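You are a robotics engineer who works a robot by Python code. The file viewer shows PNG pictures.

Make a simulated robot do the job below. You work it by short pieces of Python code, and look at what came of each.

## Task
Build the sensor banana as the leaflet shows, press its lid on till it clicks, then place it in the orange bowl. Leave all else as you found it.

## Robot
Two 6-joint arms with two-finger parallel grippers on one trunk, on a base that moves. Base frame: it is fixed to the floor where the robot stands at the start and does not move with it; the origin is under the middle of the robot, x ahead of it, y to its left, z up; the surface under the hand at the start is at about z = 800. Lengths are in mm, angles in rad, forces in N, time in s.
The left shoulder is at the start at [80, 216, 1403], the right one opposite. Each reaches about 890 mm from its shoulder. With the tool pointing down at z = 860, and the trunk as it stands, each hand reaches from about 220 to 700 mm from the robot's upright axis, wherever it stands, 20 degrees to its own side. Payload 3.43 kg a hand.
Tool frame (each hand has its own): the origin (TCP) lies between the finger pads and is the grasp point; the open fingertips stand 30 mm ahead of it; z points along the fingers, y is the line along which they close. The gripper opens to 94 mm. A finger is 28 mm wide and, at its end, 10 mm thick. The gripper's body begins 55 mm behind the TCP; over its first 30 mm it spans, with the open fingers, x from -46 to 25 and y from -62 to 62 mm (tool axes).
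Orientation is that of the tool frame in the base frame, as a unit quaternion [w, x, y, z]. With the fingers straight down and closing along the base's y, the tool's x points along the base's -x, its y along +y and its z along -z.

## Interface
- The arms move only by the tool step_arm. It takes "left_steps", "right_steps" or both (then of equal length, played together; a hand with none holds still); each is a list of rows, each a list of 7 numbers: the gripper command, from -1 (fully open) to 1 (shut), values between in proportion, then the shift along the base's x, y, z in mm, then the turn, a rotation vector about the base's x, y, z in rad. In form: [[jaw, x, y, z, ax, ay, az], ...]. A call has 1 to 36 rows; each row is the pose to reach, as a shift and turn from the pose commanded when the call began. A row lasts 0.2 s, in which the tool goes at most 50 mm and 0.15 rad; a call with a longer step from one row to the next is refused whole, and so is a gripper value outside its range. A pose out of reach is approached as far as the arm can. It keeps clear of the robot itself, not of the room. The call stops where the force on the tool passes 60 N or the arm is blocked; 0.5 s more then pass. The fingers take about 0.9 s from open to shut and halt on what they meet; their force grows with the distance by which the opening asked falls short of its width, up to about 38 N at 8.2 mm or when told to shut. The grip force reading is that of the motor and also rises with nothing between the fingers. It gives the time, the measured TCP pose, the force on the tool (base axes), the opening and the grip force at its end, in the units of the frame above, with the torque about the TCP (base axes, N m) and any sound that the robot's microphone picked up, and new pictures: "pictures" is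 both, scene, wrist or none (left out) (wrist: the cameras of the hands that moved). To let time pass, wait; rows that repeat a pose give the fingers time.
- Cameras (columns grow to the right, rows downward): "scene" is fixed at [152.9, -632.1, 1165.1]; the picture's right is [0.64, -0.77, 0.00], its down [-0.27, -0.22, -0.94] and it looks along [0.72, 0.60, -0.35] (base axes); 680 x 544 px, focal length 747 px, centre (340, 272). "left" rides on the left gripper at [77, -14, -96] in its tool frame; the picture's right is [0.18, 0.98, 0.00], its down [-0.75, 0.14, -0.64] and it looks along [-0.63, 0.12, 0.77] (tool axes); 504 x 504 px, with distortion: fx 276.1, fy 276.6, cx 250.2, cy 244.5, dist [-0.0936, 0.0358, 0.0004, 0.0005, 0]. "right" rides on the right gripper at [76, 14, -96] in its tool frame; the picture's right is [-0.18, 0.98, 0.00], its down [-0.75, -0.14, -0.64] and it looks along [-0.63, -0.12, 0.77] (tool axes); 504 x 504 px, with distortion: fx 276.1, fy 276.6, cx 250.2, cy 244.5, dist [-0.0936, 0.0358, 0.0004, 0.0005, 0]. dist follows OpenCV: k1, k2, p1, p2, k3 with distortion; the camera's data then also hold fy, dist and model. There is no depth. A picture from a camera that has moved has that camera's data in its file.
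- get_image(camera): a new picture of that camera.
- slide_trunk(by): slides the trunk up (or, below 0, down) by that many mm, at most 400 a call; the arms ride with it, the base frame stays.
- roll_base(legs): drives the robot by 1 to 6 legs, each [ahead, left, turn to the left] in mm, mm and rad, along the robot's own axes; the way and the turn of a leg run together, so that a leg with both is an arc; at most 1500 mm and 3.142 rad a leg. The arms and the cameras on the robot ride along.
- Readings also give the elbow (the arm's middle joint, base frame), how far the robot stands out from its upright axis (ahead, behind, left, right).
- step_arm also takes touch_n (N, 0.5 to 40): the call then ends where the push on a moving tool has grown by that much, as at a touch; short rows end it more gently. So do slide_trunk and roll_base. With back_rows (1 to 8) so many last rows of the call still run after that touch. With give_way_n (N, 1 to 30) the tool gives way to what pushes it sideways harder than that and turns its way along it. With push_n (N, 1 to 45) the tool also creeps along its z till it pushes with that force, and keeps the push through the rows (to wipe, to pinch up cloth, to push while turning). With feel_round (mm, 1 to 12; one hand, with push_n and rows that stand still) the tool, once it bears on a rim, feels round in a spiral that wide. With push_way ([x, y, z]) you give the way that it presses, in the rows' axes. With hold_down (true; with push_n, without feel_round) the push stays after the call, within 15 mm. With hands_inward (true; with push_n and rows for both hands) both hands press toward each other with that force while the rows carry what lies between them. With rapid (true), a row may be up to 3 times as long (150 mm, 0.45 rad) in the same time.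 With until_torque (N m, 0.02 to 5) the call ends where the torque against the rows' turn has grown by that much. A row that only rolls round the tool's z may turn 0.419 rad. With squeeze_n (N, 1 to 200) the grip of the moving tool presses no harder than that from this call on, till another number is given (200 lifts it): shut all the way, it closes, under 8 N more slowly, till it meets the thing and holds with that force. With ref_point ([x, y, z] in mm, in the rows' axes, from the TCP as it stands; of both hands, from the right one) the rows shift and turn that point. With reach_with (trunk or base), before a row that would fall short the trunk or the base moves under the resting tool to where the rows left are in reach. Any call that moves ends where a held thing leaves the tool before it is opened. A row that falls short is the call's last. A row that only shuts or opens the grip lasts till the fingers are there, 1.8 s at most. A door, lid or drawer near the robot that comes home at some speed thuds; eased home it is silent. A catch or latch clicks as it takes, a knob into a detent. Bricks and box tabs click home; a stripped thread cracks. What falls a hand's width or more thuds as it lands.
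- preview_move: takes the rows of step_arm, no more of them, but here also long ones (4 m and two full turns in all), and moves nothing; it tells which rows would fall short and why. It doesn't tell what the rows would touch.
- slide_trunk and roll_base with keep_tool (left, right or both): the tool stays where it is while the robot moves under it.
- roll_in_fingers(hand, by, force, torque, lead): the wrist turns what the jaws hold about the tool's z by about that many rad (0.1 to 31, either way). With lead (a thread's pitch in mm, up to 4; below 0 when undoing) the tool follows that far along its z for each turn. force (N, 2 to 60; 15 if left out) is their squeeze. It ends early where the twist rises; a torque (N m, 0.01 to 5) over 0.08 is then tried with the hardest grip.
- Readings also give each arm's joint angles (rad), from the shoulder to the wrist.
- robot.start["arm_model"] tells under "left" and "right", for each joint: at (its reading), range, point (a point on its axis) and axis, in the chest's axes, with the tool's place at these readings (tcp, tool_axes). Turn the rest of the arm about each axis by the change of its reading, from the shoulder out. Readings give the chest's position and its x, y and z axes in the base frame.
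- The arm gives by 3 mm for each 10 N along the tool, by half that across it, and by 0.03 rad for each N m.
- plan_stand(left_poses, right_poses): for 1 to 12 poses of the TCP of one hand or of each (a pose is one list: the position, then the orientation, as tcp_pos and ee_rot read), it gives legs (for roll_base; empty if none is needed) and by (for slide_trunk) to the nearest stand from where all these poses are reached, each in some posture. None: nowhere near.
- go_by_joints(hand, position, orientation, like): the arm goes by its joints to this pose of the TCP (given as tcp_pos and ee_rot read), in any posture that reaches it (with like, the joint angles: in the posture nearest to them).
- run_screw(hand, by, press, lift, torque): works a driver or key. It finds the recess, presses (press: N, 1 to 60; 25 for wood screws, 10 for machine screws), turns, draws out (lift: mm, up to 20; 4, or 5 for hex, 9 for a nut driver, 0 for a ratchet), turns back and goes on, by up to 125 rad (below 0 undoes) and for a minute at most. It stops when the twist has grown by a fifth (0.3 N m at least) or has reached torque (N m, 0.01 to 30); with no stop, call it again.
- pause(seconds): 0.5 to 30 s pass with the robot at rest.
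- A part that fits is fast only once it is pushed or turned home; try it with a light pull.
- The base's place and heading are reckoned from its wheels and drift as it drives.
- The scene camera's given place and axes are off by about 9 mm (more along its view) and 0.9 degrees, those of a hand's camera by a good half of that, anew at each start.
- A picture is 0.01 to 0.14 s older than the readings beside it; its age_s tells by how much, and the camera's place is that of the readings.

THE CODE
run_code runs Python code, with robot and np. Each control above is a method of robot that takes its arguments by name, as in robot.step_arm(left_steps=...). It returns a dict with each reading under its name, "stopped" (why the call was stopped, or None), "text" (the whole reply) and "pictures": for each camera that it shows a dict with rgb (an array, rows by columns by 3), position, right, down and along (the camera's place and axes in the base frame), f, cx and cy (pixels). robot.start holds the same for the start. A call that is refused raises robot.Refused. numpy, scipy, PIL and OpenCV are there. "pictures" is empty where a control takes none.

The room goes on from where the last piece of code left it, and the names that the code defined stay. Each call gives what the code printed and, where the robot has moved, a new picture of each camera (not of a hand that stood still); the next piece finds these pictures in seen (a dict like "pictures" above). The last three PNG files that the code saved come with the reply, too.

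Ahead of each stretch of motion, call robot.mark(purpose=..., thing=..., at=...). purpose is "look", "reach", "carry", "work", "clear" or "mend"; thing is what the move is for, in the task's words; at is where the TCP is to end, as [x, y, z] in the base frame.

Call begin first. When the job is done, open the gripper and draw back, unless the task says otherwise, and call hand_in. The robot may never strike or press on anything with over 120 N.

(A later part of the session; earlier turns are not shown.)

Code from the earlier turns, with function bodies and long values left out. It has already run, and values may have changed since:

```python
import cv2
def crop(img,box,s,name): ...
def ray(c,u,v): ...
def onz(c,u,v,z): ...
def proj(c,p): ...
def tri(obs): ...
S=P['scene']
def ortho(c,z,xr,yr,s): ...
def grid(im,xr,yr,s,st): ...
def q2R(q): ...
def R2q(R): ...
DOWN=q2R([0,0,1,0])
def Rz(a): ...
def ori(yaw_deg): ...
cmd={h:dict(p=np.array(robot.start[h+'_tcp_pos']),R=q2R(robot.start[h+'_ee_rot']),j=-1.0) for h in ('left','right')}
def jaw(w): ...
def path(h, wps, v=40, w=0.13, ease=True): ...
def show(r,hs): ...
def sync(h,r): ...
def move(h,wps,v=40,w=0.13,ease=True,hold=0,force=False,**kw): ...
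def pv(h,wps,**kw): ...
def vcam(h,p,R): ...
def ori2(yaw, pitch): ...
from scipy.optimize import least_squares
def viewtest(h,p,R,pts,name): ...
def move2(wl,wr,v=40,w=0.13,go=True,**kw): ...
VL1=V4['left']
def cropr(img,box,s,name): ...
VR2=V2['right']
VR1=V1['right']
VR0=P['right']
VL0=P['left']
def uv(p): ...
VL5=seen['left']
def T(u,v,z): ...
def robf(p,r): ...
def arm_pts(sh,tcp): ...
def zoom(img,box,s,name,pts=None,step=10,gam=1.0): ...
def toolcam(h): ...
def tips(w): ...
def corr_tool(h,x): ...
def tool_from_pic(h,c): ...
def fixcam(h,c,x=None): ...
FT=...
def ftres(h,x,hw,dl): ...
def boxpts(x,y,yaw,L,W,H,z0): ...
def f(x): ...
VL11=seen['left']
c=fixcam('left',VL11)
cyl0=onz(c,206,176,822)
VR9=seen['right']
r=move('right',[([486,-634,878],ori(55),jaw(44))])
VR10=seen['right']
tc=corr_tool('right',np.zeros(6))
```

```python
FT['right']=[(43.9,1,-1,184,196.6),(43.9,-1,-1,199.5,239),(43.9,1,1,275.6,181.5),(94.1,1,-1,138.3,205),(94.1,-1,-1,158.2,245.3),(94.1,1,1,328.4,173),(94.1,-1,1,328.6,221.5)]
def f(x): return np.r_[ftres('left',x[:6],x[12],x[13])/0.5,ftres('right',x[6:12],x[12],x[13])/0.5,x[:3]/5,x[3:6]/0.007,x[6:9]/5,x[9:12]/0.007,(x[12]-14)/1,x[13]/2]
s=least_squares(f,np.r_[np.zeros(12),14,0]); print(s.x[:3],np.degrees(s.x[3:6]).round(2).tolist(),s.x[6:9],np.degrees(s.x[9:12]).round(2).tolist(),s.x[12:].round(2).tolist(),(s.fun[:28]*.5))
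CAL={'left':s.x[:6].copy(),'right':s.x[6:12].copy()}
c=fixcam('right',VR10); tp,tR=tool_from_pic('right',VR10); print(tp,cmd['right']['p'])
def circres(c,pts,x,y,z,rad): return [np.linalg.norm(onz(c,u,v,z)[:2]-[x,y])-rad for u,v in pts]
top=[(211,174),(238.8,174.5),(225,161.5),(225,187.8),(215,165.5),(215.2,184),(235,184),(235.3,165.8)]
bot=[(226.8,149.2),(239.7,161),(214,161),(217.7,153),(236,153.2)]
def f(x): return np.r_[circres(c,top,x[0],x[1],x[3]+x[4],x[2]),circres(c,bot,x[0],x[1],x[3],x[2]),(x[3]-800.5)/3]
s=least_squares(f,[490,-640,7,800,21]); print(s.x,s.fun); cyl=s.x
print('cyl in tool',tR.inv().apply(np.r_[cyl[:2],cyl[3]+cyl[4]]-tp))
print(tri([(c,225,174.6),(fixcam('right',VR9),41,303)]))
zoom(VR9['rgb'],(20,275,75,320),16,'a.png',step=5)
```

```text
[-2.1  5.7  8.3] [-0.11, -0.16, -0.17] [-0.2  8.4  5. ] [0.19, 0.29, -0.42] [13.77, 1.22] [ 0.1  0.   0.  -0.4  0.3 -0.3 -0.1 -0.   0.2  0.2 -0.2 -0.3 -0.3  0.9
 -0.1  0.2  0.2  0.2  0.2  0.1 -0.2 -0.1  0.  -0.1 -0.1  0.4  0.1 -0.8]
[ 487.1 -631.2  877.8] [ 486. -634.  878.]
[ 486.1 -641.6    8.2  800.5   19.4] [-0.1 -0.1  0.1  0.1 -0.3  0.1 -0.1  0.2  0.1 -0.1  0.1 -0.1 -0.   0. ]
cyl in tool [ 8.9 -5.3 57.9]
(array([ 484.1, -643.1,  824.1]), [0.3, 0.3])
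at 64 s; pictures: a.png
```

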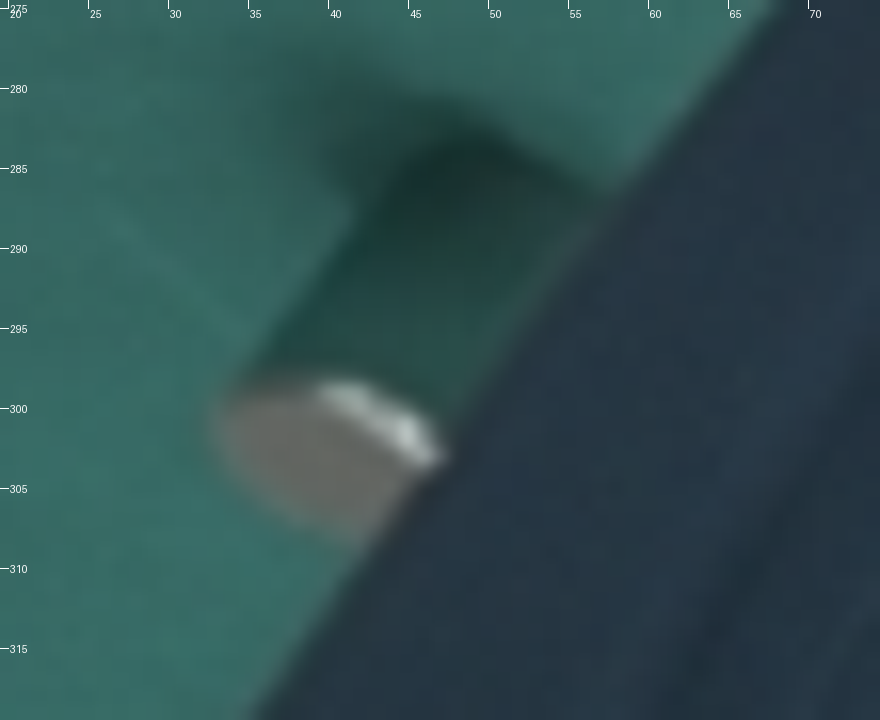

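```python
g=cmd['right']['p']+(np.array([485.8,-641.8,843.8])-tp)
robot.mark(purpose='reach',thing='grey cylinder',at=list(g))
r=move('right',[(g+[0,0,15],None,jaw(35)),(g,None,jaw(31))],v=14)
r=move('right',[(None,None,1.0)],squeeze_n=20)
```

```text
t 64.7 stopped: None
right pos [484.9, -642.8, 843.7] rot(deg) [0.0, 0.36, 55.03] F [0.3, 0.5, -0.5] T [-0.01, 0.02, 0.0] w 31.2 g 0.0 q [0.682, 0.389, 0.0, 1.192, -0.005, -1.583, -1.712]
t 65.8 stopped: None
right pos [485.4, -643.6, 844.4] rot(deg) [0.0, 0.36, 55.03] F [-0.1, 1.0, 1.2] T [0.01, -0.01, -0.02] w 14.9 g 18.8 q [0.684, 0.391, 0.0, 1.192, -0.005, -1.583, -1.712]
  > left_mean force: [-0.08, -0.04, -0.23]
  > right_mean force: [0.04, -0.06, -0.04]
at 66 s; pictures: scene, right
```

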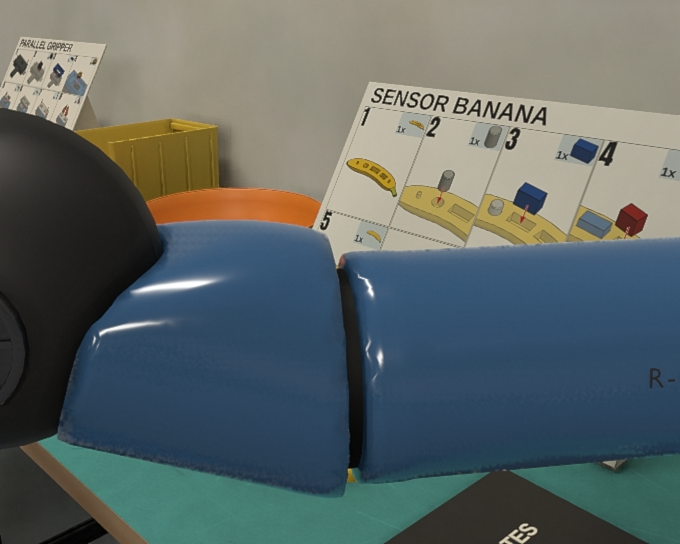

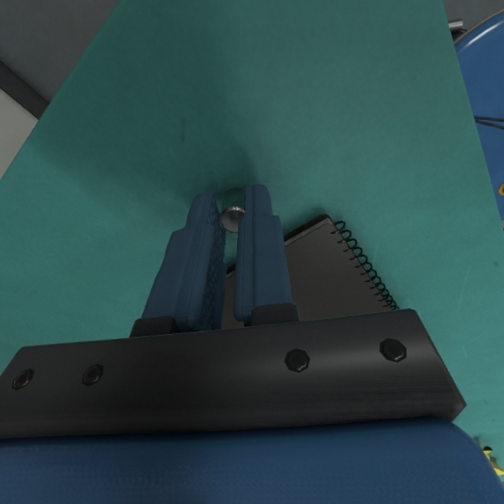

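```python
VR11=seen['right']
cR0=fixcam('right',VR0);cR1=fixcam('right',VR1);cL0=fixcam('left',VL0);cL5=fixcam('left',VL5);cL1=fixcam('left',VL1)
print('pinS',tri([(cR0,400,73),(cR1,477,99),(S,119,344)]))
print('pinT',tri([(cL0,8,57),(cL5,20,168),(S,62.5,310.5)]))
for n,(u,v) in dict(hole=(81.5,319.7),blue=(100,328),red=(113.5,339),pinT=(63,315),pinS=(119,350)).items(): print(n,onz(S,u,v,824))
for n,(u,v) in dict(r1=(423.3,68),r2=(454.6,72),r3=(444,96),r4=(414.5,92),b1=(466.5,72.5),b2=(458,98),pin=(398,74)).items(): print(n,onz(cR0,u,v,824))
print(onz(cL0,10,59,824),onz(cL5,22,169,824))
zoom(VR11['rgb'],(195,170,275,250),12,'a.png',step=5,gam=0.7)
```

```text
pinS (array([535.8, -13.6, 832.4]), [2.6, 2.8, 4.5])
pinT (array([547.7, 116.1, 825.3]), [3.7, 3.8, 7.4])
hole [559.3  85.4 824. ]
blue [559.7  49.7 824. ]
red [552.7  14.2 824. ]
pinT [553.2 113.4 824. ]
pinS [540.9 -12.8 824. ]
r1 [535.8   7.6 824. ]
r2 [541.5  28.8 824. ]
r3 [555.6  25.5 824. ]
r4 [549.9   4.3 824. ]
b1 [543.1  36.8 824. ]
b2 [558.5  35.7 824. ]
pin [536.9  -8.6 824. ]
[545.7 118.8 824. ] [544.8 118.4 824. ]
at 66 s; pictures: a.png
```

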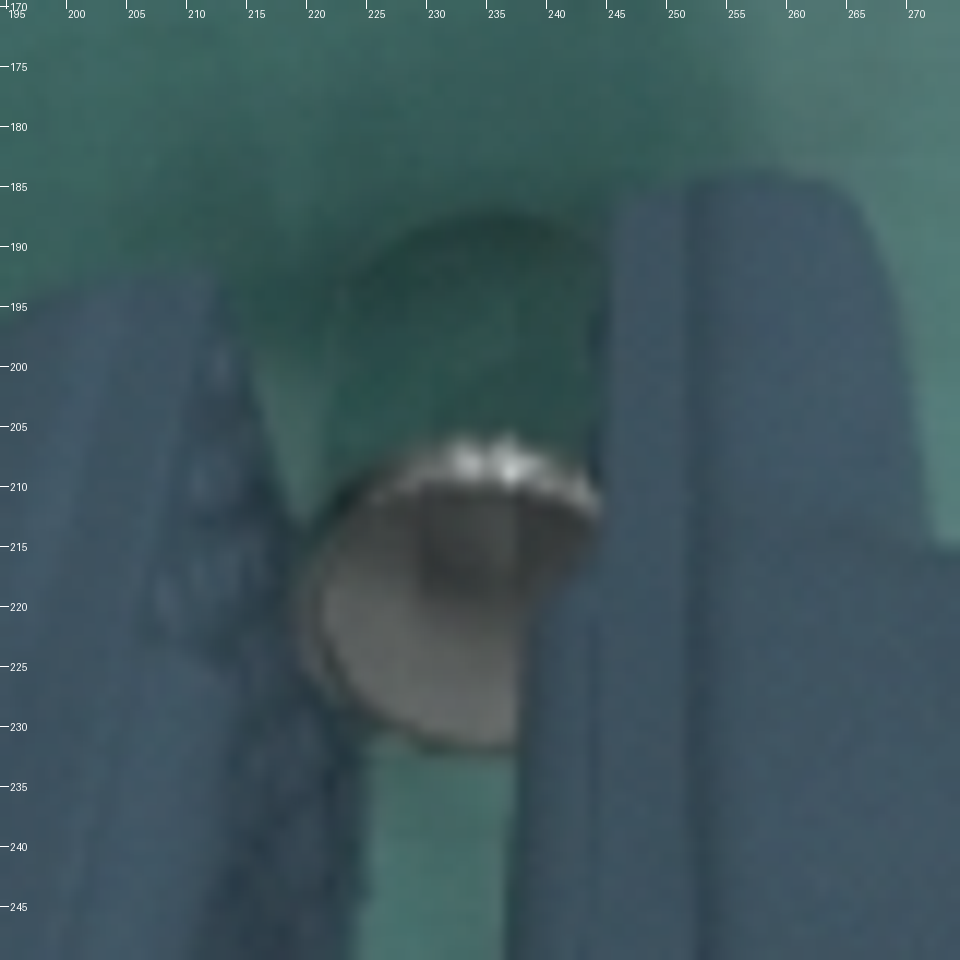

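```python
p0=cmd['right']['p']
pv('right',[(p0+[0,10,35],None,None),([520,-300,915],ori(70),None),([552,88,915],ori(84),None),([552,88,855],None,None)])
robot.mark(purpose='carry',thing='grey cylinder',at=[552,88,912])
r=move('right',[(p0+[0,8,35],None,None),([505,-480,905],ori(62),None),([552,88,912],ori(84),None)],v=45)
print(r['chest position'])
```

```text
22 every row is in reach
t 70.1 stopped: None
right pos [552.0, 88.2, 911.5] rot(deg) [0.0, 0.38, 84.0] F [0.3, -0.7, 0.4] T [0.0, 0.01, 0.0] w 14.8 g 17.4 q [-0.822, 0.705, 0.0, 0.871, 0.0, -1.583, -0.714]
[63.8, -86.5, 1404.7]
at 70 s; pictures: scene, right
```

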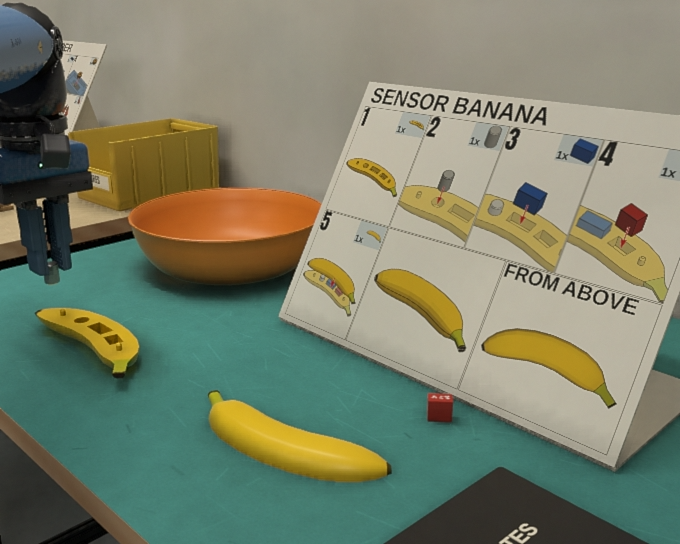

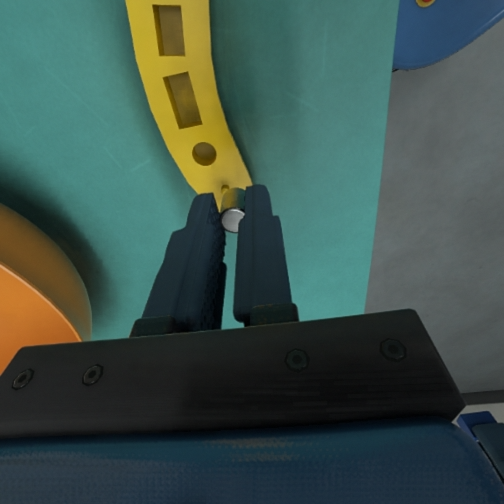

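```python
def avgpic(cam,n=6):
    ps=[robot.get_image(camera=cam)['pictures'][cam] for _ in range(n)]
    c=dict(ps[0]); c['rgb']=np.mean([p['rgb'] for p in ps],axis=0).round().astype(np.uint8)
    print(cam,'pos spread',np.std([p['position'] for p in ps],axis=0))
    return c
VR12=avgpic('right'); RR12=r; S3=avgpic('scene')
zoom(VR12['rgb'],(135,0,225,135),9,'a.png',step=5)
zoom(VR12['rgb'],(180,130,270,240),11,'b.png',step=5,gam=0.8)
zoom(S3['rgb'],(20,250,150,385),8,'c.png',step=5,gam=0.8)
```

```text
right pos spread [0. 0. 0.]
scene pos spread [0. 0. 0.]
at 70 s; pictures: a.png, b.png, c.png
```

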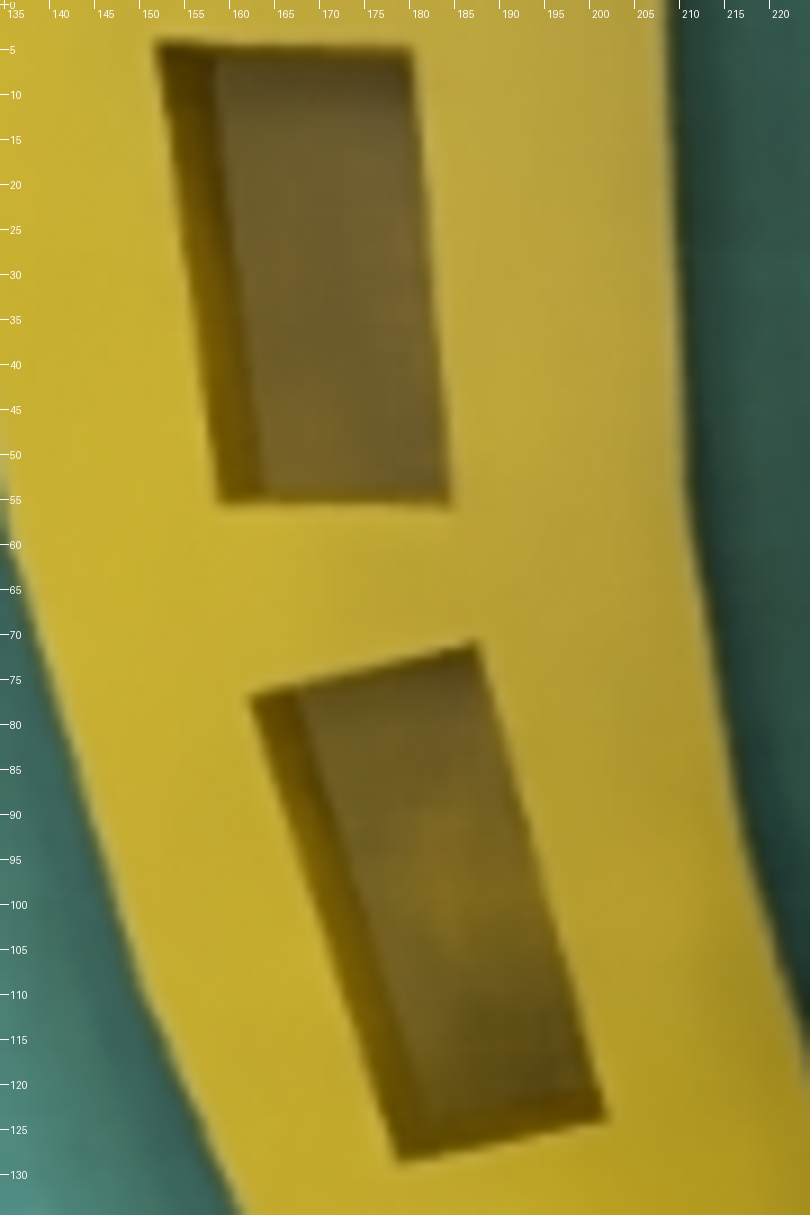

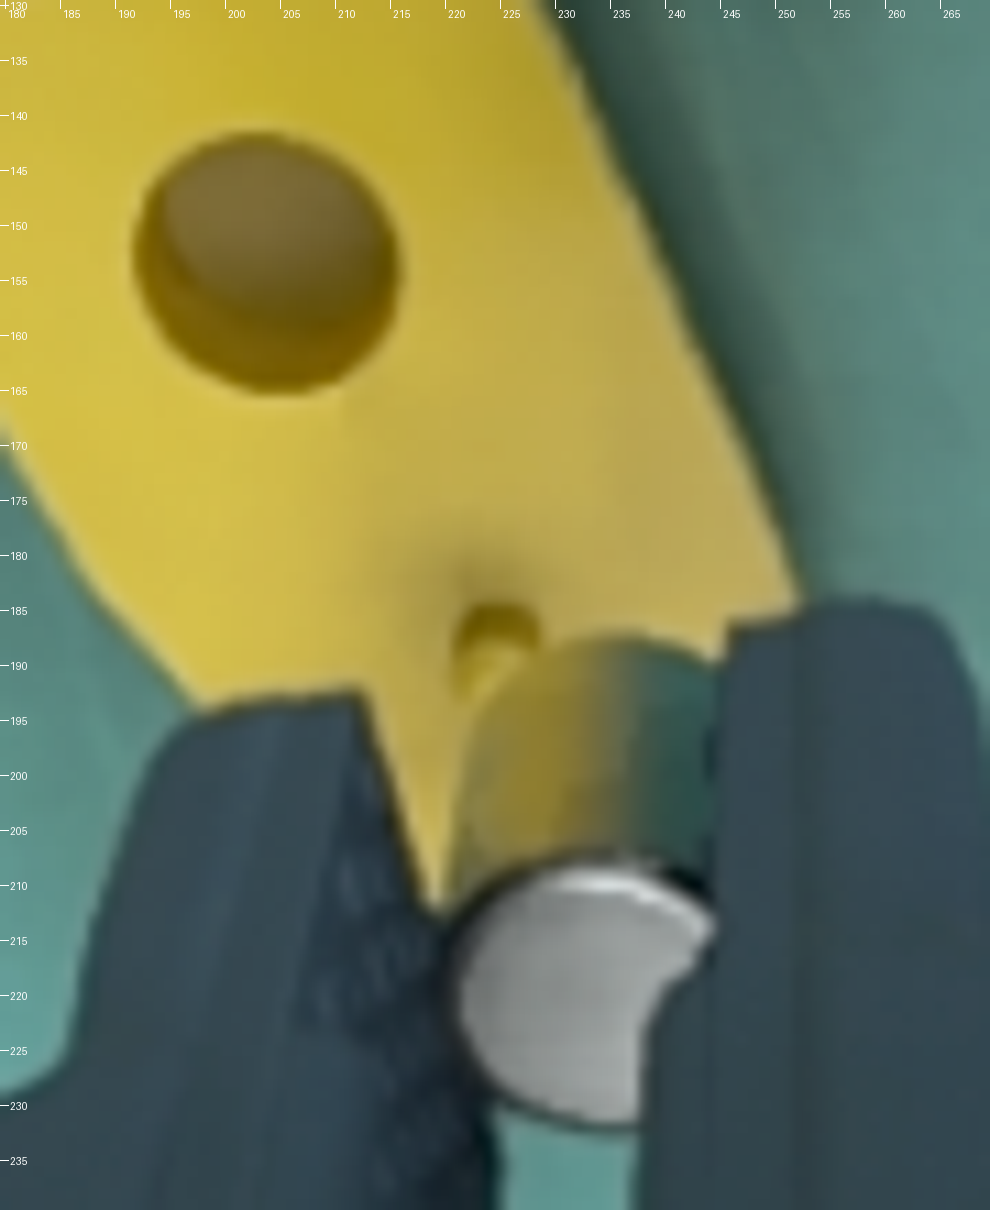

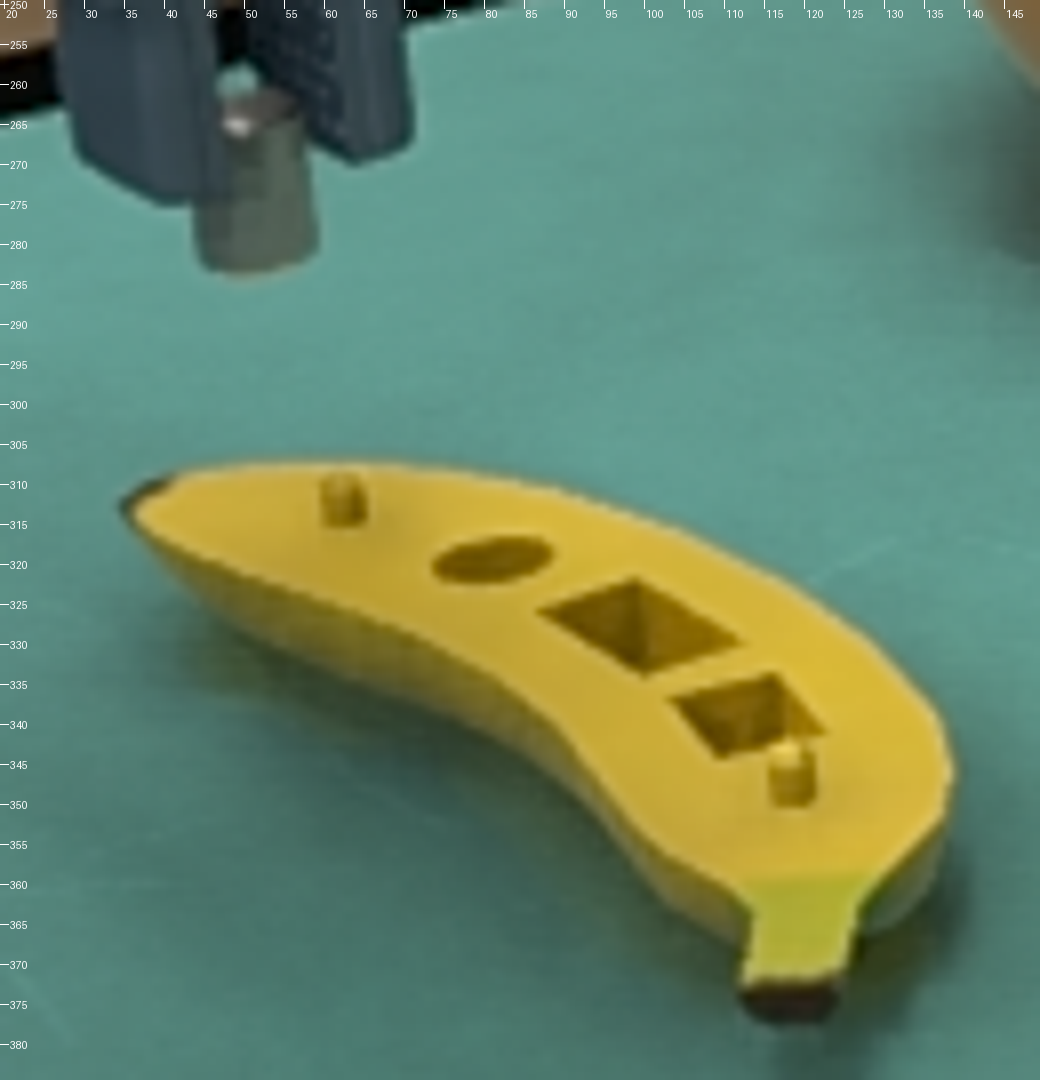

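```python
c=fixcam('right',VR12); tp,tR=tool_from_pic('right',VR12); print('tool',tp,cmd['right']['p'],np.degrees((tR*DOWN.inv()).as_rotvec()).round(2).tolist())
tcR=corr_tool('right',CAL['right'])
topi=[(221,220.5),(233.6,232.3),(233.6,209.6),(224.6,212.6),(225,229),(242,212.3)]
botc=[(235.5,187),(223,194.8),(228.5,189),(243.5,189.3)]
def f(x): return np.r_[circres(tcR,topi,x[0],x[1],x[2],x[3]),circres(tcR,botc,x[0],x[1],x[4],7.6),(x[4]-x[2]-21)/1.0,(x[4]-43.5)/1.0,x[1]/0.7]
s=least_squares(f,[0,0,22,6.5,43.5]); print('cyl in tool',s.x.round(2).tolist(),s.fun); cyT=s.x
cb=tp+tR.apply([cyT[0],cyT[1],cyT[4]]); print('cyl bottom',cb,proj(S3,cb))
def shiftcam(S_,p,u,v):
    o,d=ray(S_,u,v); o2=dict(S_); w=p-o; o2['position']=o+(w-d*(w@d)); return o2
Sc=shiftcam(S3,cb,51.4,280.9); print(Sc['position']-S3['position'])
pr=dict(hole=((203.85,153.4),(81,319.4)),b1=((162,76.7),(112.5,329.5)),b2=((187.7,70.6),(100,334.1)),b3=((202.2,123.9),(86.2,325.8)),b4=((178.6,129),(99,321.6)),r1=((151.7,3.8),(123,341)),r2=((180.3,4.7),(109.5,344.5)),r3=((184.7,56),(102.5,336.7)),r4=((158.8,55.6),(116.5,333.5)))
for k,(a_,b_) in pr.items(): print(k,tri([(c,*a_),(Sc,*b_)]))
```

```text
tool [551.4  88.3 912.6] [552.  88. 912.] [-0.06, 0.33, 84.19]
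cyl in tool [-0.13, 0.03, 22.27, 6.74, 43.46] [-0.2  0.2  0.1  0.   0.1 -0.1  0.2  0.1  0.   0.1  0.2 -0.   0. ]
cyl bottom [551.3  88.2 869.2] [[ 68.6 283.7]]
[14.3 -9.6 -5.1]
hole (array([572. ,  73.9, 820.3]), [0.0, 0.0])
b1 (array([578.3,  22.8, 820.6]), [0.0, 0.0])
b2 (array([563. ,  24.2, 820. ]), [0.5, 0.5])
b3 (array([566.2,  55.2, 819.8]), [0.4, 0.4])
b4 (array([581.8,  53.8, 820. ]), [0.0, 0.0])
r1 (array([568.6,  -9.6, 820.1]), [0.4, 0.4])
r2 (array([554.8,  -5.1, 819.7]), [0.7, 0.7])
r3 (array([561.6,  17. , 819.7]), [0.3, 0.3])
r4 (array([575.8,  12.3, 819.7]), [0.3, 0.3])
at 70 s; pictures: none, as the robot has not moved
```

```python
def subedge(img,p,n,rng=3.0,ch=None):
    # strongest edge along normal n near p (sub-pixel)
    t=np.arange(-rng,rng+.01,.1); xs=(p[0]+t*n[0]).astype(np.float32)[None]; ys=(p[1]+t*n[1]).astype(np.float32)[None]
    v=cv2.remap(img.astype(np.float32),xs,ys,cv2.INTER_CUBIC)[0]
    g=np.abs(np.gradient(v)); i=np.argmax(g); m=g>=0.5*g[i]
    lo=i
    while lo>0 and m[lo-1]: lo-=1
    hi=i
    while hi<len(t)-1 and m[hi+1]: hi+=1
    w=g[lo:hi+1]-0.5*g[i]; tt=(t[lo:hi+1]*w).sum()/max(w.sum(),1e-9)
    return np.array(p)+tt*np.array(n),g[i]*10
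def fitcircle(c,x,y,z,rad,angs,img=None,rng=2.5,fixr=False):
    img=c['rgb'].astype(float)[...,:2].mean(2) if img is None else img
    for it in range(2):
        pts=[]
        for a_ in angs:
            e=np.array([np.cos(a_),np.sin(a_),0]);t_=np.array([-e[1],e[0],0]); P0=np.array([x,y,z])+rad*e
            p,q=proj(c,[P0,P0+0.2*t_]); d=(q-p)/np.linalg.norm(q-p); n=np.array([-d[1],d[0]])
            pts.append(subedge(img,p,n,rng)[0])
        s=least_squares(lambda v:circres(c,pts,v[0],v[1],z,rad if fixr else v[2]),[x,y,rad],loss='soft_l1',f_scale=0.2); x,y=s.x[:2]
        if not fixr: rad=s.x[2]
    return np.array([x,y,rad]),np.std(s.fun),pts
def rectc(x,y,yaw,L,W,z):
    e=np.array([np.cos(yaw),np.sin(yaw),0]);n=np.array([-e[1],e[0],0]);o=np.array([x,y,z])
    return [o+i*L/2*e+j*W/2*n for i,j in((-1,-1),(1,-1),(1,1),(-1,1))]
def fitrect(c,x0,z,img=None,sides=(0,1,2,3),rng=2.5):
    img=c['rgb'].astype(float)[...,:2].mean(2) if img is None else img
    x=np.array(x0,float)
    for it in range(2):
        C=rectc(*x,z); ob=[]
        for k in sides:
            A,B=C[k],C[(k+1)%4]
            for t in np.linspace(.15,.85,10):
                p,q=proj(c,[A+t*(B-A),A+(t+.01)*(B-A)]); d=(q-p)/np.linalg.norm(q-p)
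                e,_=subedge(img,p,np.array([-d[1],d[0]]),rng); ob.append((k,onz(c,*e,z)))
        def f(v):
            e=np.array([np.cos(v[2]),np.sin(v[2])]);n=np.array([-e[1],e[0]])
            return np.r_[[[(p[:2]-v[:2])@n+v[4]/2,(p[:2]-v[:2])@e-v[3]/2,(p[:2]-v[:2])@n-v[4]/2,(p[:2]-v[:2])@e+v[3]/2][k] for k,p in ob],(v[3:]-np.array(x0[3:]))*0.02]
        s=least_squares(f,x,loss='soft_l1',f_scale=0.2); x=s.x
    return x,np.std(s.fun)
np.set_printoptions(precision=2,suppress=True)
ZB=820.0
hole,sd,_=fitcircle(c,572,73.9,ZB,8,np.linspace(0,6.28,36)); print('hole',hole,sd)
pB,sd=fitrect(c,[572.3,39,np.radians(84),31,15.5],ZB); print('blue pocket',pB,np.degrees(pB[2]),sd)
pR,sd=fitrect(c,[565.2,3.6,np.radians(72.5),23,14.7],ZB); print('red pocket',pR,np.degrees(pR[2]),sd)
for dz in (8,10,12,14): print(dz,proj(c,[hole[0]+hole[2]*np.cos(1.5),hole[1]+hole[2]*np.sin(1.5),ZB-dz]),proj(c,rectc(*pR,ZB-dz)[1]))
g=cmd['right']['p']+np.array([hole[0],hole[1],ZB+3])-cb
robot.mark(purpose='carry',thing='grey cylinder',at=list(g))
r=move('right',[(g+[0,0,12],None,None),(g,None,None)],v=15)
```

```text
hole [572.15  74.26   8.39] 0.08874349417635356
blue pocket [572.18  39.15   1.47  31.06  15.94] 84.08804835314312 0.0644925737677858
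red pocket [564.72   3.81   1.26  22.82  14.96] 72.12004169404223 0.05176827821249789
8 [[208.85 160.59]] [[162.4   54.29]]
10 [[209.18 159.52]] [[163.27  54.02]]
12 [[209.5  158.47]] [[164.11  53.77]]
14 [[209.83 157.43]] [[164.95  53.52]]
t 71.5 stopped: None
right pos [573.1, 74.5, 867.0] rot(deg) [0.0, -0.13, 84.0] F [0.0, -0.5, -0.7] T [0.0, -0.01, 0.01] w 14.8 g 17.0 q [-0.78, 0.789, 0.0, 0.572, 0.0, -1.36, -0.756]
at 72 s; pictures: scene, right
```

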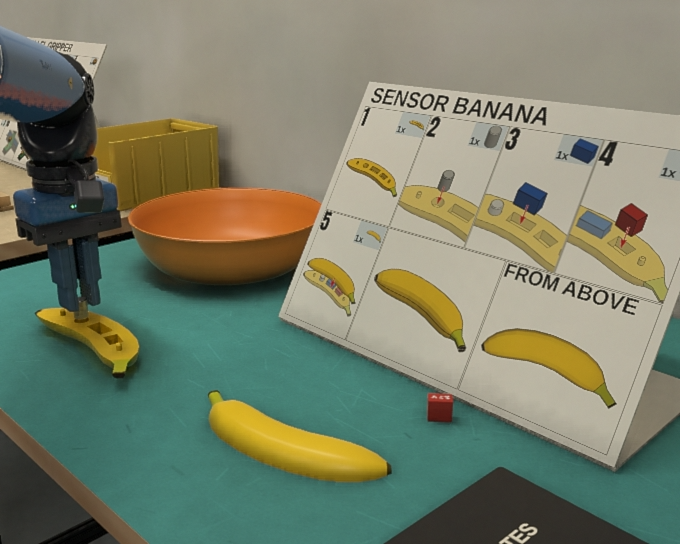

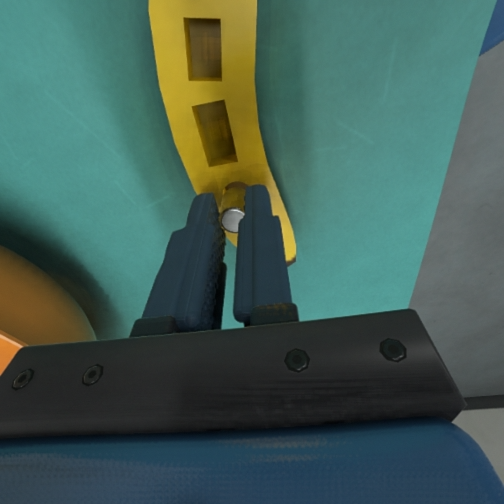

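```python
VR13=avgpic('right'); S4=avgpic('scene'); c2=fixcam('right',VR13); tp2,tR2=tool_from_pic('right',VR13)
cb2=tp2+tR2.apply([cyT[0],cyT[1],cyT[4]]); print('tool',tp2,'cyl bottom',cb2)
for z in (818,820,822):
    b2,_=fitrect(c2,pB,z); r2,_=fitrect(c2,pR,z); b1,_=fitrect(c,pB,z); r1,_=fitrect(c,pR,z)
    print(z,'blue',b2,b1,'red',r2,r1,'sep',np.linalg.norm(b2[:2]-r2[:2]),np.linalg.norm(b1[:2]-r1[:2]))
b2,_=fitrect(c2,pB,ZB); hole2=hole[:2]+(b2[:2]-pB[:2]); print('hole by pockets',hole2,'offset',hole2-cb2[:2])
an=np.linspace(0,6.28,40)
zoom(VR13['rgb'],(205,160,265,240),14,'a.png',proj(c2,np.c_[hole2[0]+hole[2]*np.cos(an),hole2[1]+hole[2]*np.sin(an),0*an+ZB]),step=5,gam=0.8)
zoom(S4['rgb'],(50,285,125,350),14,'b.png',step=5,gam=0.8)
```

```text
right pos spread [0. 0. 0.]
scene pos spread [0. 0. 0.]
tool [573.25  75.78 869.7 ] cyl bottom [573.33  76.   826.24]
818 blue [573.46  40.43   1.47  30.04  16.39] [572.73  39.41   1.47  31.39  16.11] red [565.7    4.55   1.27  22.18  15.37] [565.18   3.69   1.26  23.07  15.12] sep 36.70742251176229 36.50843556465155
820 blue [573.1   40.79   1.47  31.34  16.2 ] [572.18  39.15   1.47  31.06  15.93] red [565.43   4.64   1.27  22.13  15.16] [564.72   3.81   1.26  22.82  14.96] sep 36.95259818919414 36.116559990633434
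822 blue [572.71  40.32   1.47  31.05  15.93] [571.63  38.89   1.47  30.71  15.77] red [565.24   5.03   1.26  22.72  14.93] [564.25   3.94   1.26  22.58  14.8 ] sep 36.068565837615616 35.72409436864267
hole by pockets [573.07  75.9 ] offset [-0.26 -0.1 ]
at 72 s; pictures: a.png, b.png
```

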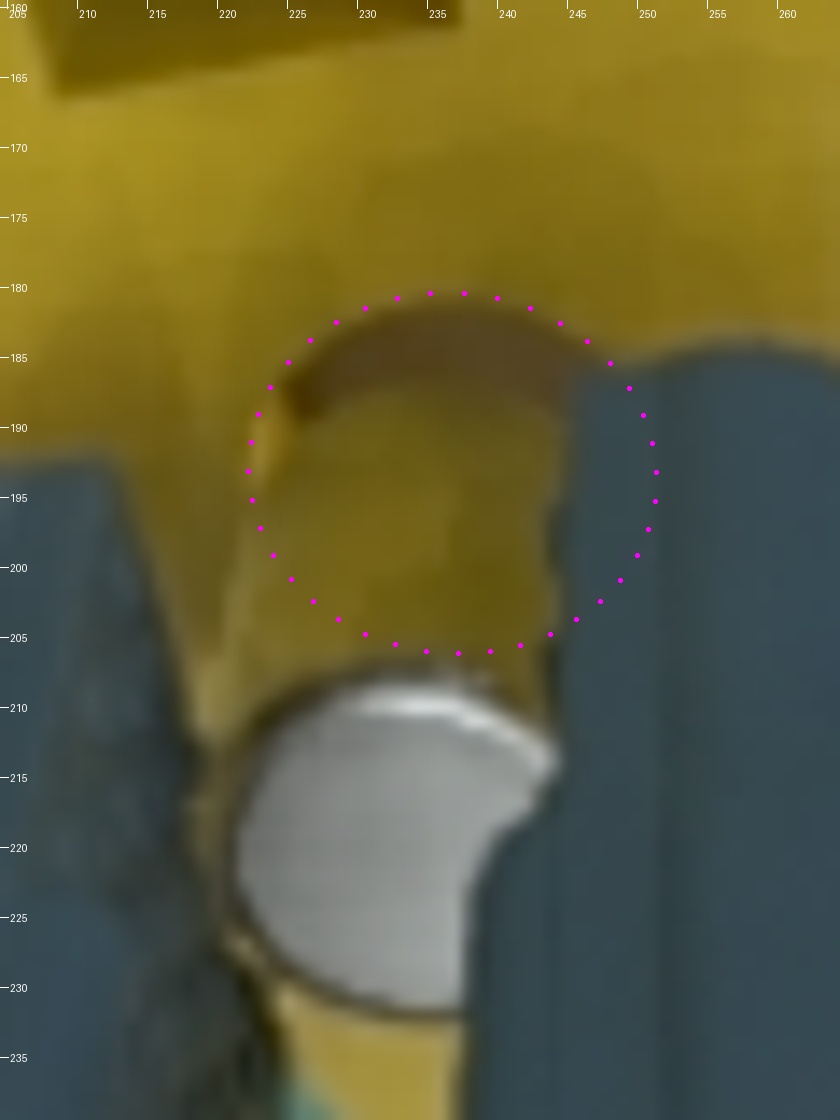

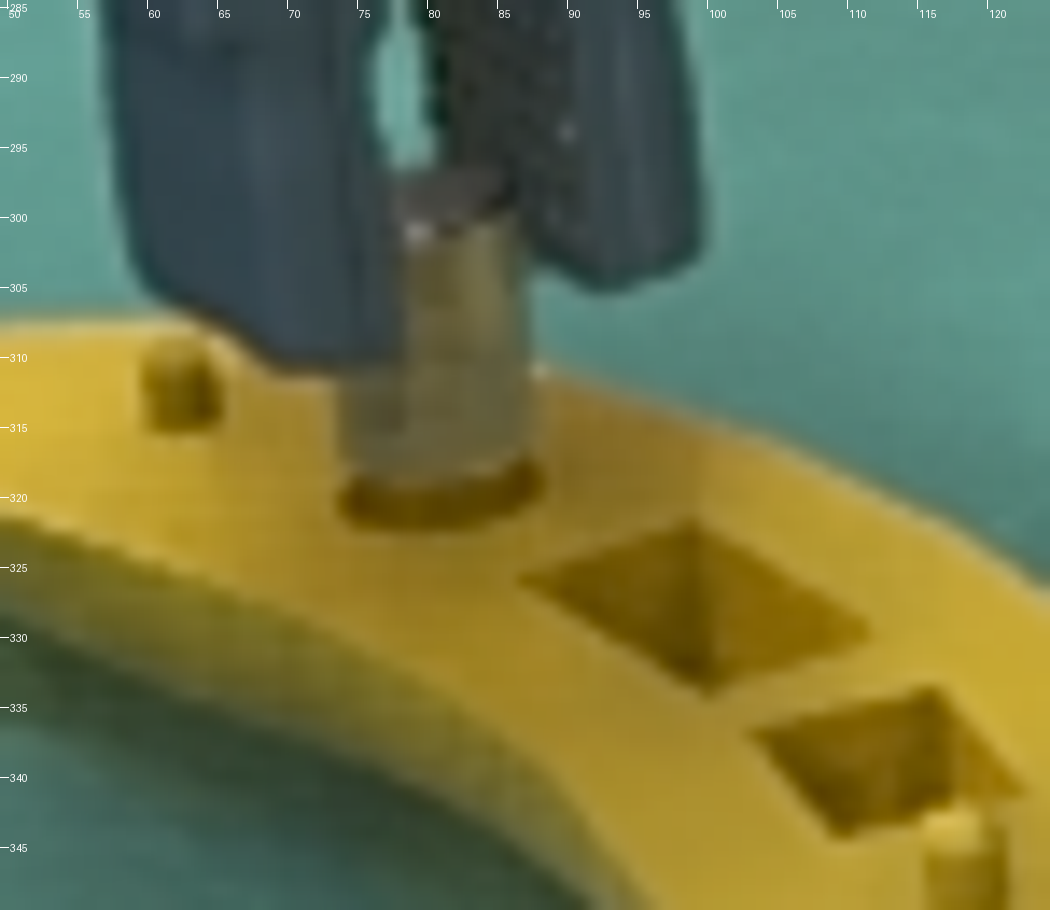

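```python
def camat(h,pic,p=None,R=None):
    p=cmd[h]['p'] if p is None else p; R=tool_from_pic(h,pic)[1] if R is None else R
    t=corr_tool(h,CAL[h]); o=dict(pic); o['position']=p+R.apply(t['position'])
    for k in('right','down','along'): o[k]=R.apply(t[k])
    return o
c2=camat('right',VR13,R=cmd['right']['R']); cb2=cmd['right']['p']+cmd['right']['R'].apply([cyT[0],cyT[1],cyT[4]])
img=VR13['rgb'].astype(float)[...,:2].mean(2)
for gap in (2.5,3.3,4.1):
    h2,sd,pts=fitcircle(c2,cb2[0]-.5,cb2[1]-1,cb2[2]-gap,8.39,np.radians(np.linspace(-135,-45,16)),fixr=True,rng=2)
    print(gap,h2[:2]-cb2[:2],sd)
# from the earlier view, with commanded poses
c1=camat('right',VR12,p=np.array([552,88,912.]),R=cmd['right']['R'])
for z in (818.5,819.5,820.5):
    h1,sd,_=fitcircle(c1,572.5,74,z,8.3,np.linspace(0,6.28,36)); b1,_=fitrect(c1,[572.5,39,1.47,31,16],z); b2,_=fitrect(c2,[572.5,39,1.47,31,16],z,rng=3.5);r1,_=fitrect(c1,[565,3.7,1.26,23,15],z); r2,_=fitrect(c2,[565,3.7,1.26,23,15],z,rng=3.5)
    print(z,'gap',cb2[2]-z,h1[:2]-cb2[:2],b1,b2,r1,r2)
```

```text
2.5 [-1.24 -1.42] 0.17333831876456848
3.3 [-1.08 -1.05] 0.1614538717209147
4.1 [-0.91 -0.69] 0.15063280350599295
818.5 gap 3.882107546227303 [0.36 0.43] [573.1   39.29   1.46  31.2   16.01] [572.06  38.39   1.47  30.97  15.88] [565.45   3.85   1.25  22.9   15.01] [564.54   3.25   1.26  22.76  14.92]
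819.5 gap 2.882107546227303 [0.08 0.1 ] [572.82  39.16   1.46  31.04  15.93] [571.85  38.12   1.47  30.75  15.77] [565.22   3.91   1.25  22.77  14.93] [564.38   3.23   1.26  22.59  14.81]
820.5 gap 1.882107546227303 [-0.2  -0.22] [572.54  39.03   1.46  30.86  15.83] [571.64  37.85   1.47  30.52  15.66] [564.98   3.97   1.25  22.65  14.85] [564.22   3.22   1.26  22.43  14.7 ]
at 72 s; pictures: none, as the robot has not moved
```

```python
p0=cmd['right']['p'].copy(); R0=cmd['right']['R']
robot.mark(purpose='work',thing='grey cylinder',at=list(p0+[-1,-1,-14]))
r=move('right',[(p0+[-1.05,-1.05,-0.7],None,None),(p0+[-1.05,-1.05,-17],None,None)],v=1.7,ease=False,touch_n=4)
print(np.array(r['right_tcp_pos'])-p0)
```

```text
t 74.5 stopped: stopped in row 11 (right hand): the force on the tool changed by as much as was asked; the commanded pose now lies on the row's line, as far along as the tool got
right pos [574.5, 74.5, 851.2] rot(deg) [0.0, -0.13, 84.0] F [0.1, -0.6, 0.1] T [0.02, -0.01, 0.01] w 14.8 g 17.5 q [-0.78, 0.846, 0.0, 0.405, 0.0, -1.251, -0.756]
[  1.62   0.48 -14.64]
at 74 s; pictures: scene, right
```

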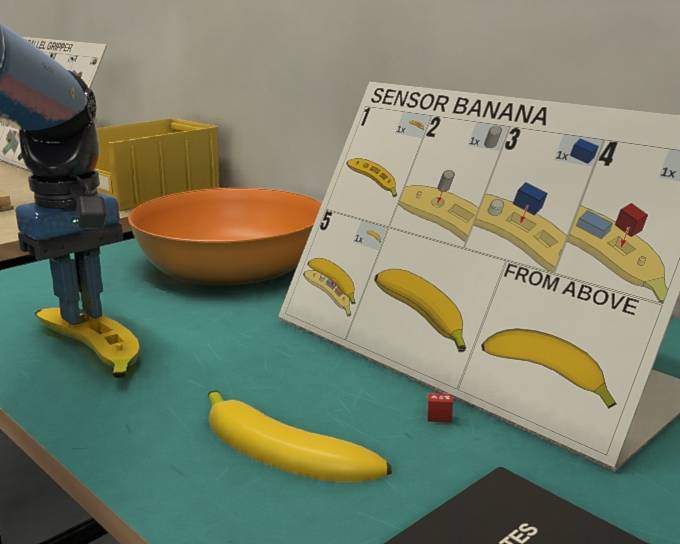

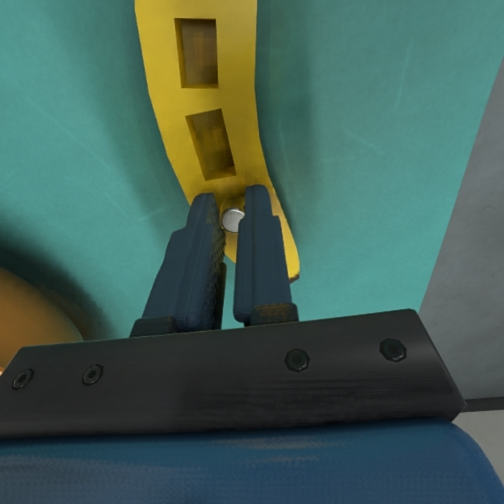

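```python
VR14=seen['right']; S5=seen['scene']
cmd['right']['p']=np.r_[p0[:2]+[-1.05,-1.05],851.2]; cmd['right']['R']=R0
zoom(S5['rgb'],(50,285,125,350),12,'a.png',step=5,gam=0.8)
cR2=fixcam('right',VR2)
zoom(VR2['rgb'],(415,125,470,175),14,'b.png',step=5)
robot.mark(purpose='clear',thing='grey cylinder',at=[572,73,890])
r=move('right',[(None,None,jaw(26))],hold=1)
```

```text
t 75.5 stopped: None
right pos [572.5, 73.7, 851.6] rot(deg) [0.0, -0.13, 84.0] F [-1.0, -0.1, 0.1] T [-0.05, -0.01, -0.03] w 25.2 g 0.0 q [-0.78, 0.836, 0.0, 0.424, 0.0, -1.26, -0.756]
  > left_mean force: [0.22, 0.33, -0.24]
  > right_mean force: [0.17, -0.14, 0.32]
at 75 s; pictures: scene, right, a.png, b.png
```

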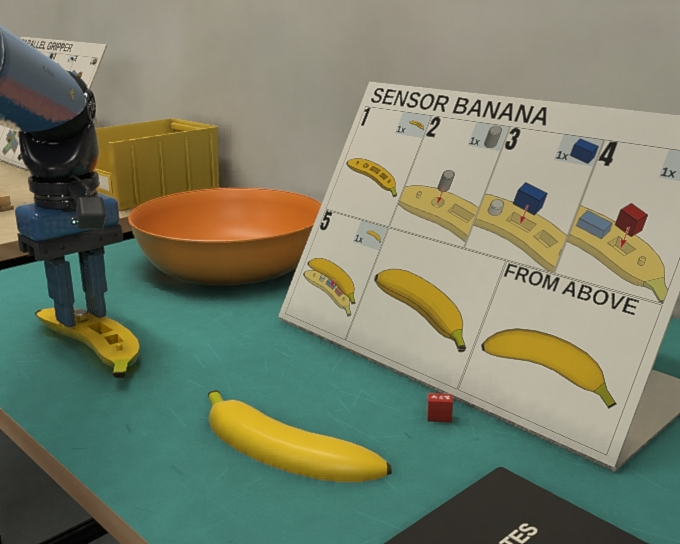

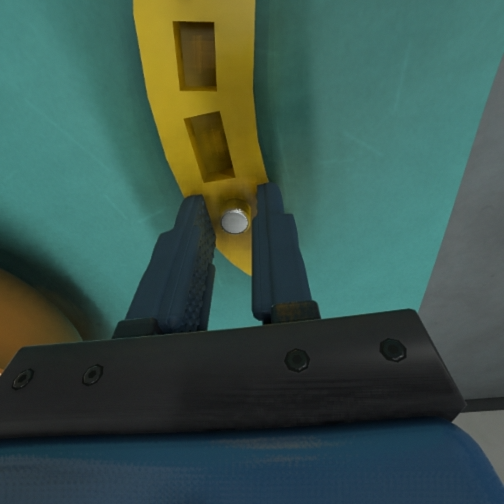

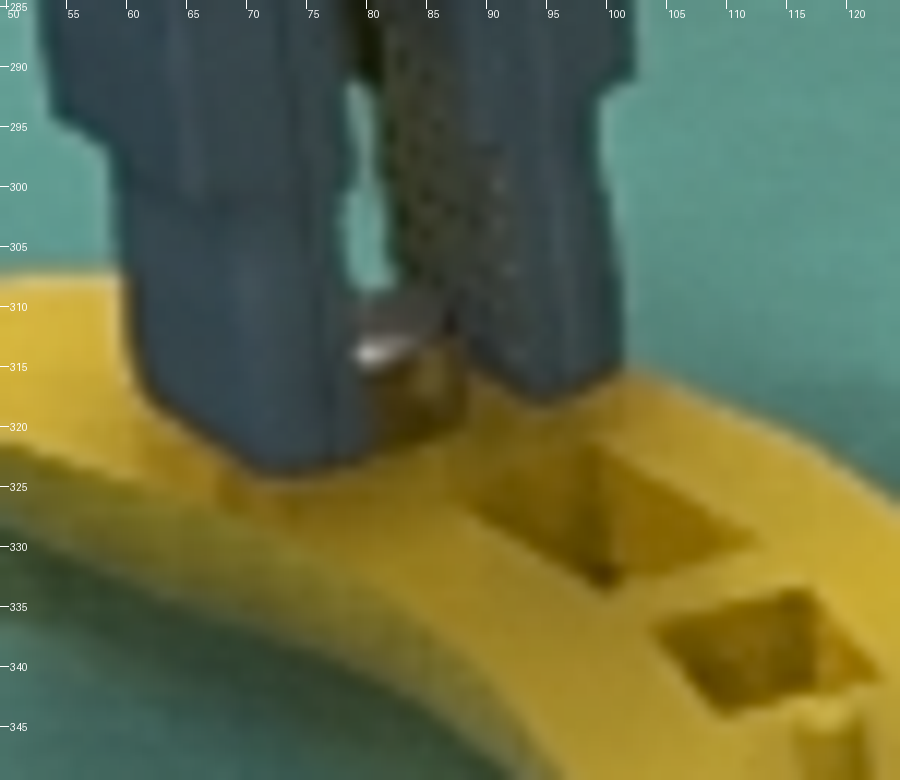

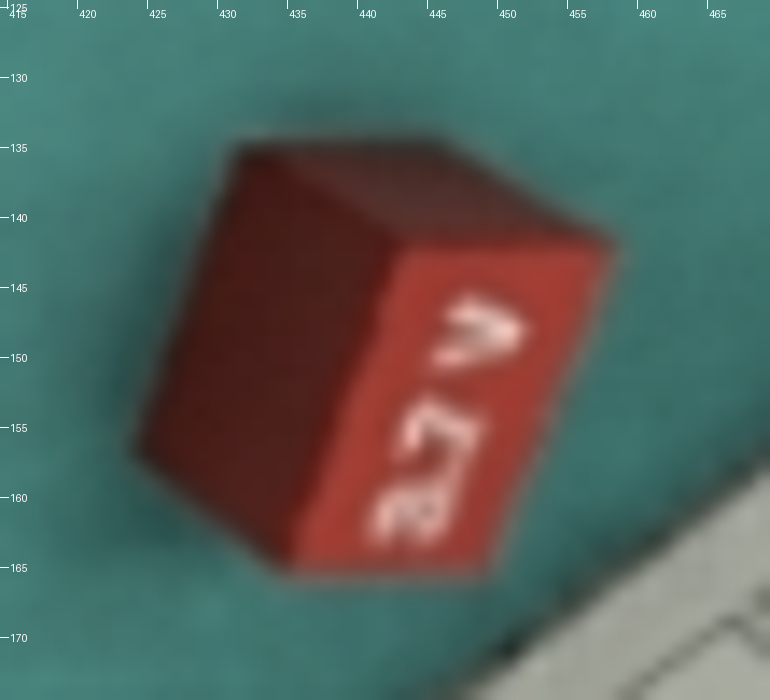

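```python
VR15=seen['right']
rc=np.array([onz(cR2,u,v,821) for u,v in [(443,141.7),(458.5,141.5),(449.5,165.7),(434.5,165.7)]]); print(rc)
d=(rc[0]+rc[1]-rc[2]-rc[3])[:2]; yawR=np.degrees(np.arctan2(d[1],d[0])); print(rc.mean(0),yawR,np.linalg.norm(d)/2)
# drift of the wheel reckoning since the start, from the red pocket
old=np.mean([onz(cR0,u,v,820) for u,v in [(423.3,68),(454.6,72),(444,96),(414.5,92)]],axis=0); drift=np.r_[pR[:2]-old[:2],0]; print(old,drift)
red0=rc.mean(0)+drift
pr_=cmd['right']['p']
rr,er=path('right',[(pr_+[0,0,30],None,jaw(28)),([590,-100,895],ori(100),jaw(40)),([red0[0]-4,red0[1],880],ori(yawR),jaw(40))],v=45)
rl,el=path('left',[([470,220,912],ori(35),None),([571.5,38.5,900],ori(84),None)],v=38)
rl=[[1.0,0,0,0,0,0,0]]*3+rl
n=max(len(rl),len(rr)); rl+=[rl[-1]]*(n-len(rl)); rr+=[rr[-1]]*(n-len(rr))
print([round(np.linalg.norm((cmd['left']['p']+a_[1:4])-(cmd['right']['p']+b_[1:4]))) for a_,b_ in zip(rl,rr)])
t=robot.preview_move(left_steps=rl,right_steps=rr)['text']; print(n,t)
if 'short' not in t:
    robot.mark(purpose='carry',thing='blue block',at=[571.5,38.5,900])
    r=robot.step_arm(left_steps=rl,right_steps=rr); cmd['left']=el; cmd['right']=er; show(r,['left','right'])
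```

```text
[[ 657.58 -306.87  821.  ]
 [ 668.86 -298.4   821.  ]
 [ 683.45 -315.9   821.  ]
 [ 671.66 -324.49  821.  ]]
[ 670.39 -311.41  821.  ] 129.2319065518358 22.665712674318797
[546.66  18.81 820.  ] [ 18.06 -14.99   0.  ]
[369, 395, 431, 453, 461, 470, 481, 492, 502, 513, 525, 515, 486, 456, 427, 397, 383]
17 every row is in reach
t 79.3 stopped: None
left pos [570.8, 37.2, 898.1] rot(deg) [-0.13, -0.25, 83.84] F [-0.4, -0.7, -0.9] T [0.03, -0.03, -0.01] w 14.0 g 19.8 q [-0.133, 0.185, 0.0, 1.655, -0.003, -1.834, 1.667]
right pos [684.5, -327.0, 879.7] rot(deg) [-0.14, 0.29, 129.33] F [0.8, -0.3, 0.0] T [-0.02, -0.02, 0.0] w 40.3 g 0.1 q [-0.037, 0.614, 0.0, 0.93, -0.003, -1.545, -2.29]
at 79 s; pictures: scene, right, left
```

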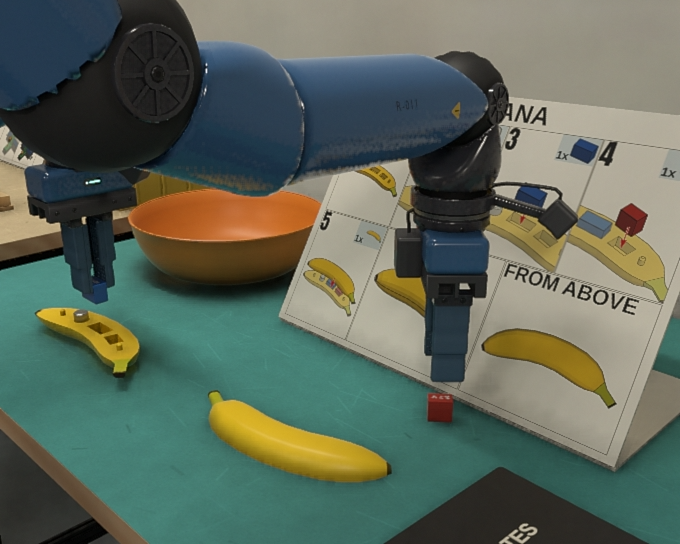

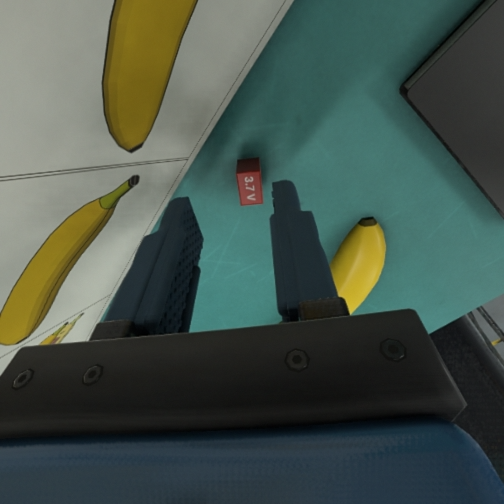

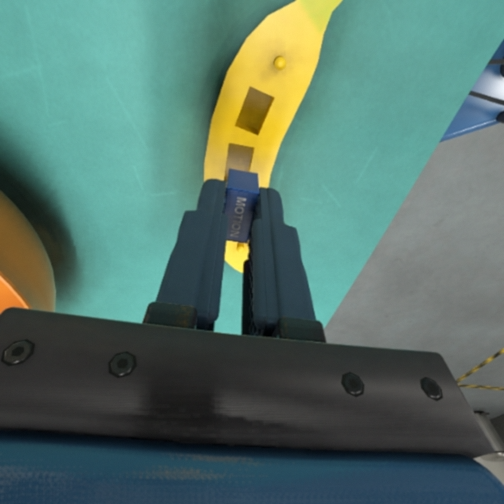

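```python
VL13=avgpic('left'); VR16=avgpic('right'); S6=avgpic('scene')
zoom(VL13['rgb'],(210,130,280,250),10,'a.png',step=5)
zoom(VL13['rgb'],(220,45,300,140),11,'b.png',step=5)
zoom(S6['rgb'],(50,270,135,355),12,'c.png',step=5,gam=0.8)
```

```text
left pos spread [0. 0. 0.]
right pos spread [0. 0. 0.]
scene pos spread [0. 0. 0.]
at 79 s; pictures: a.png, b.png, c.png
```

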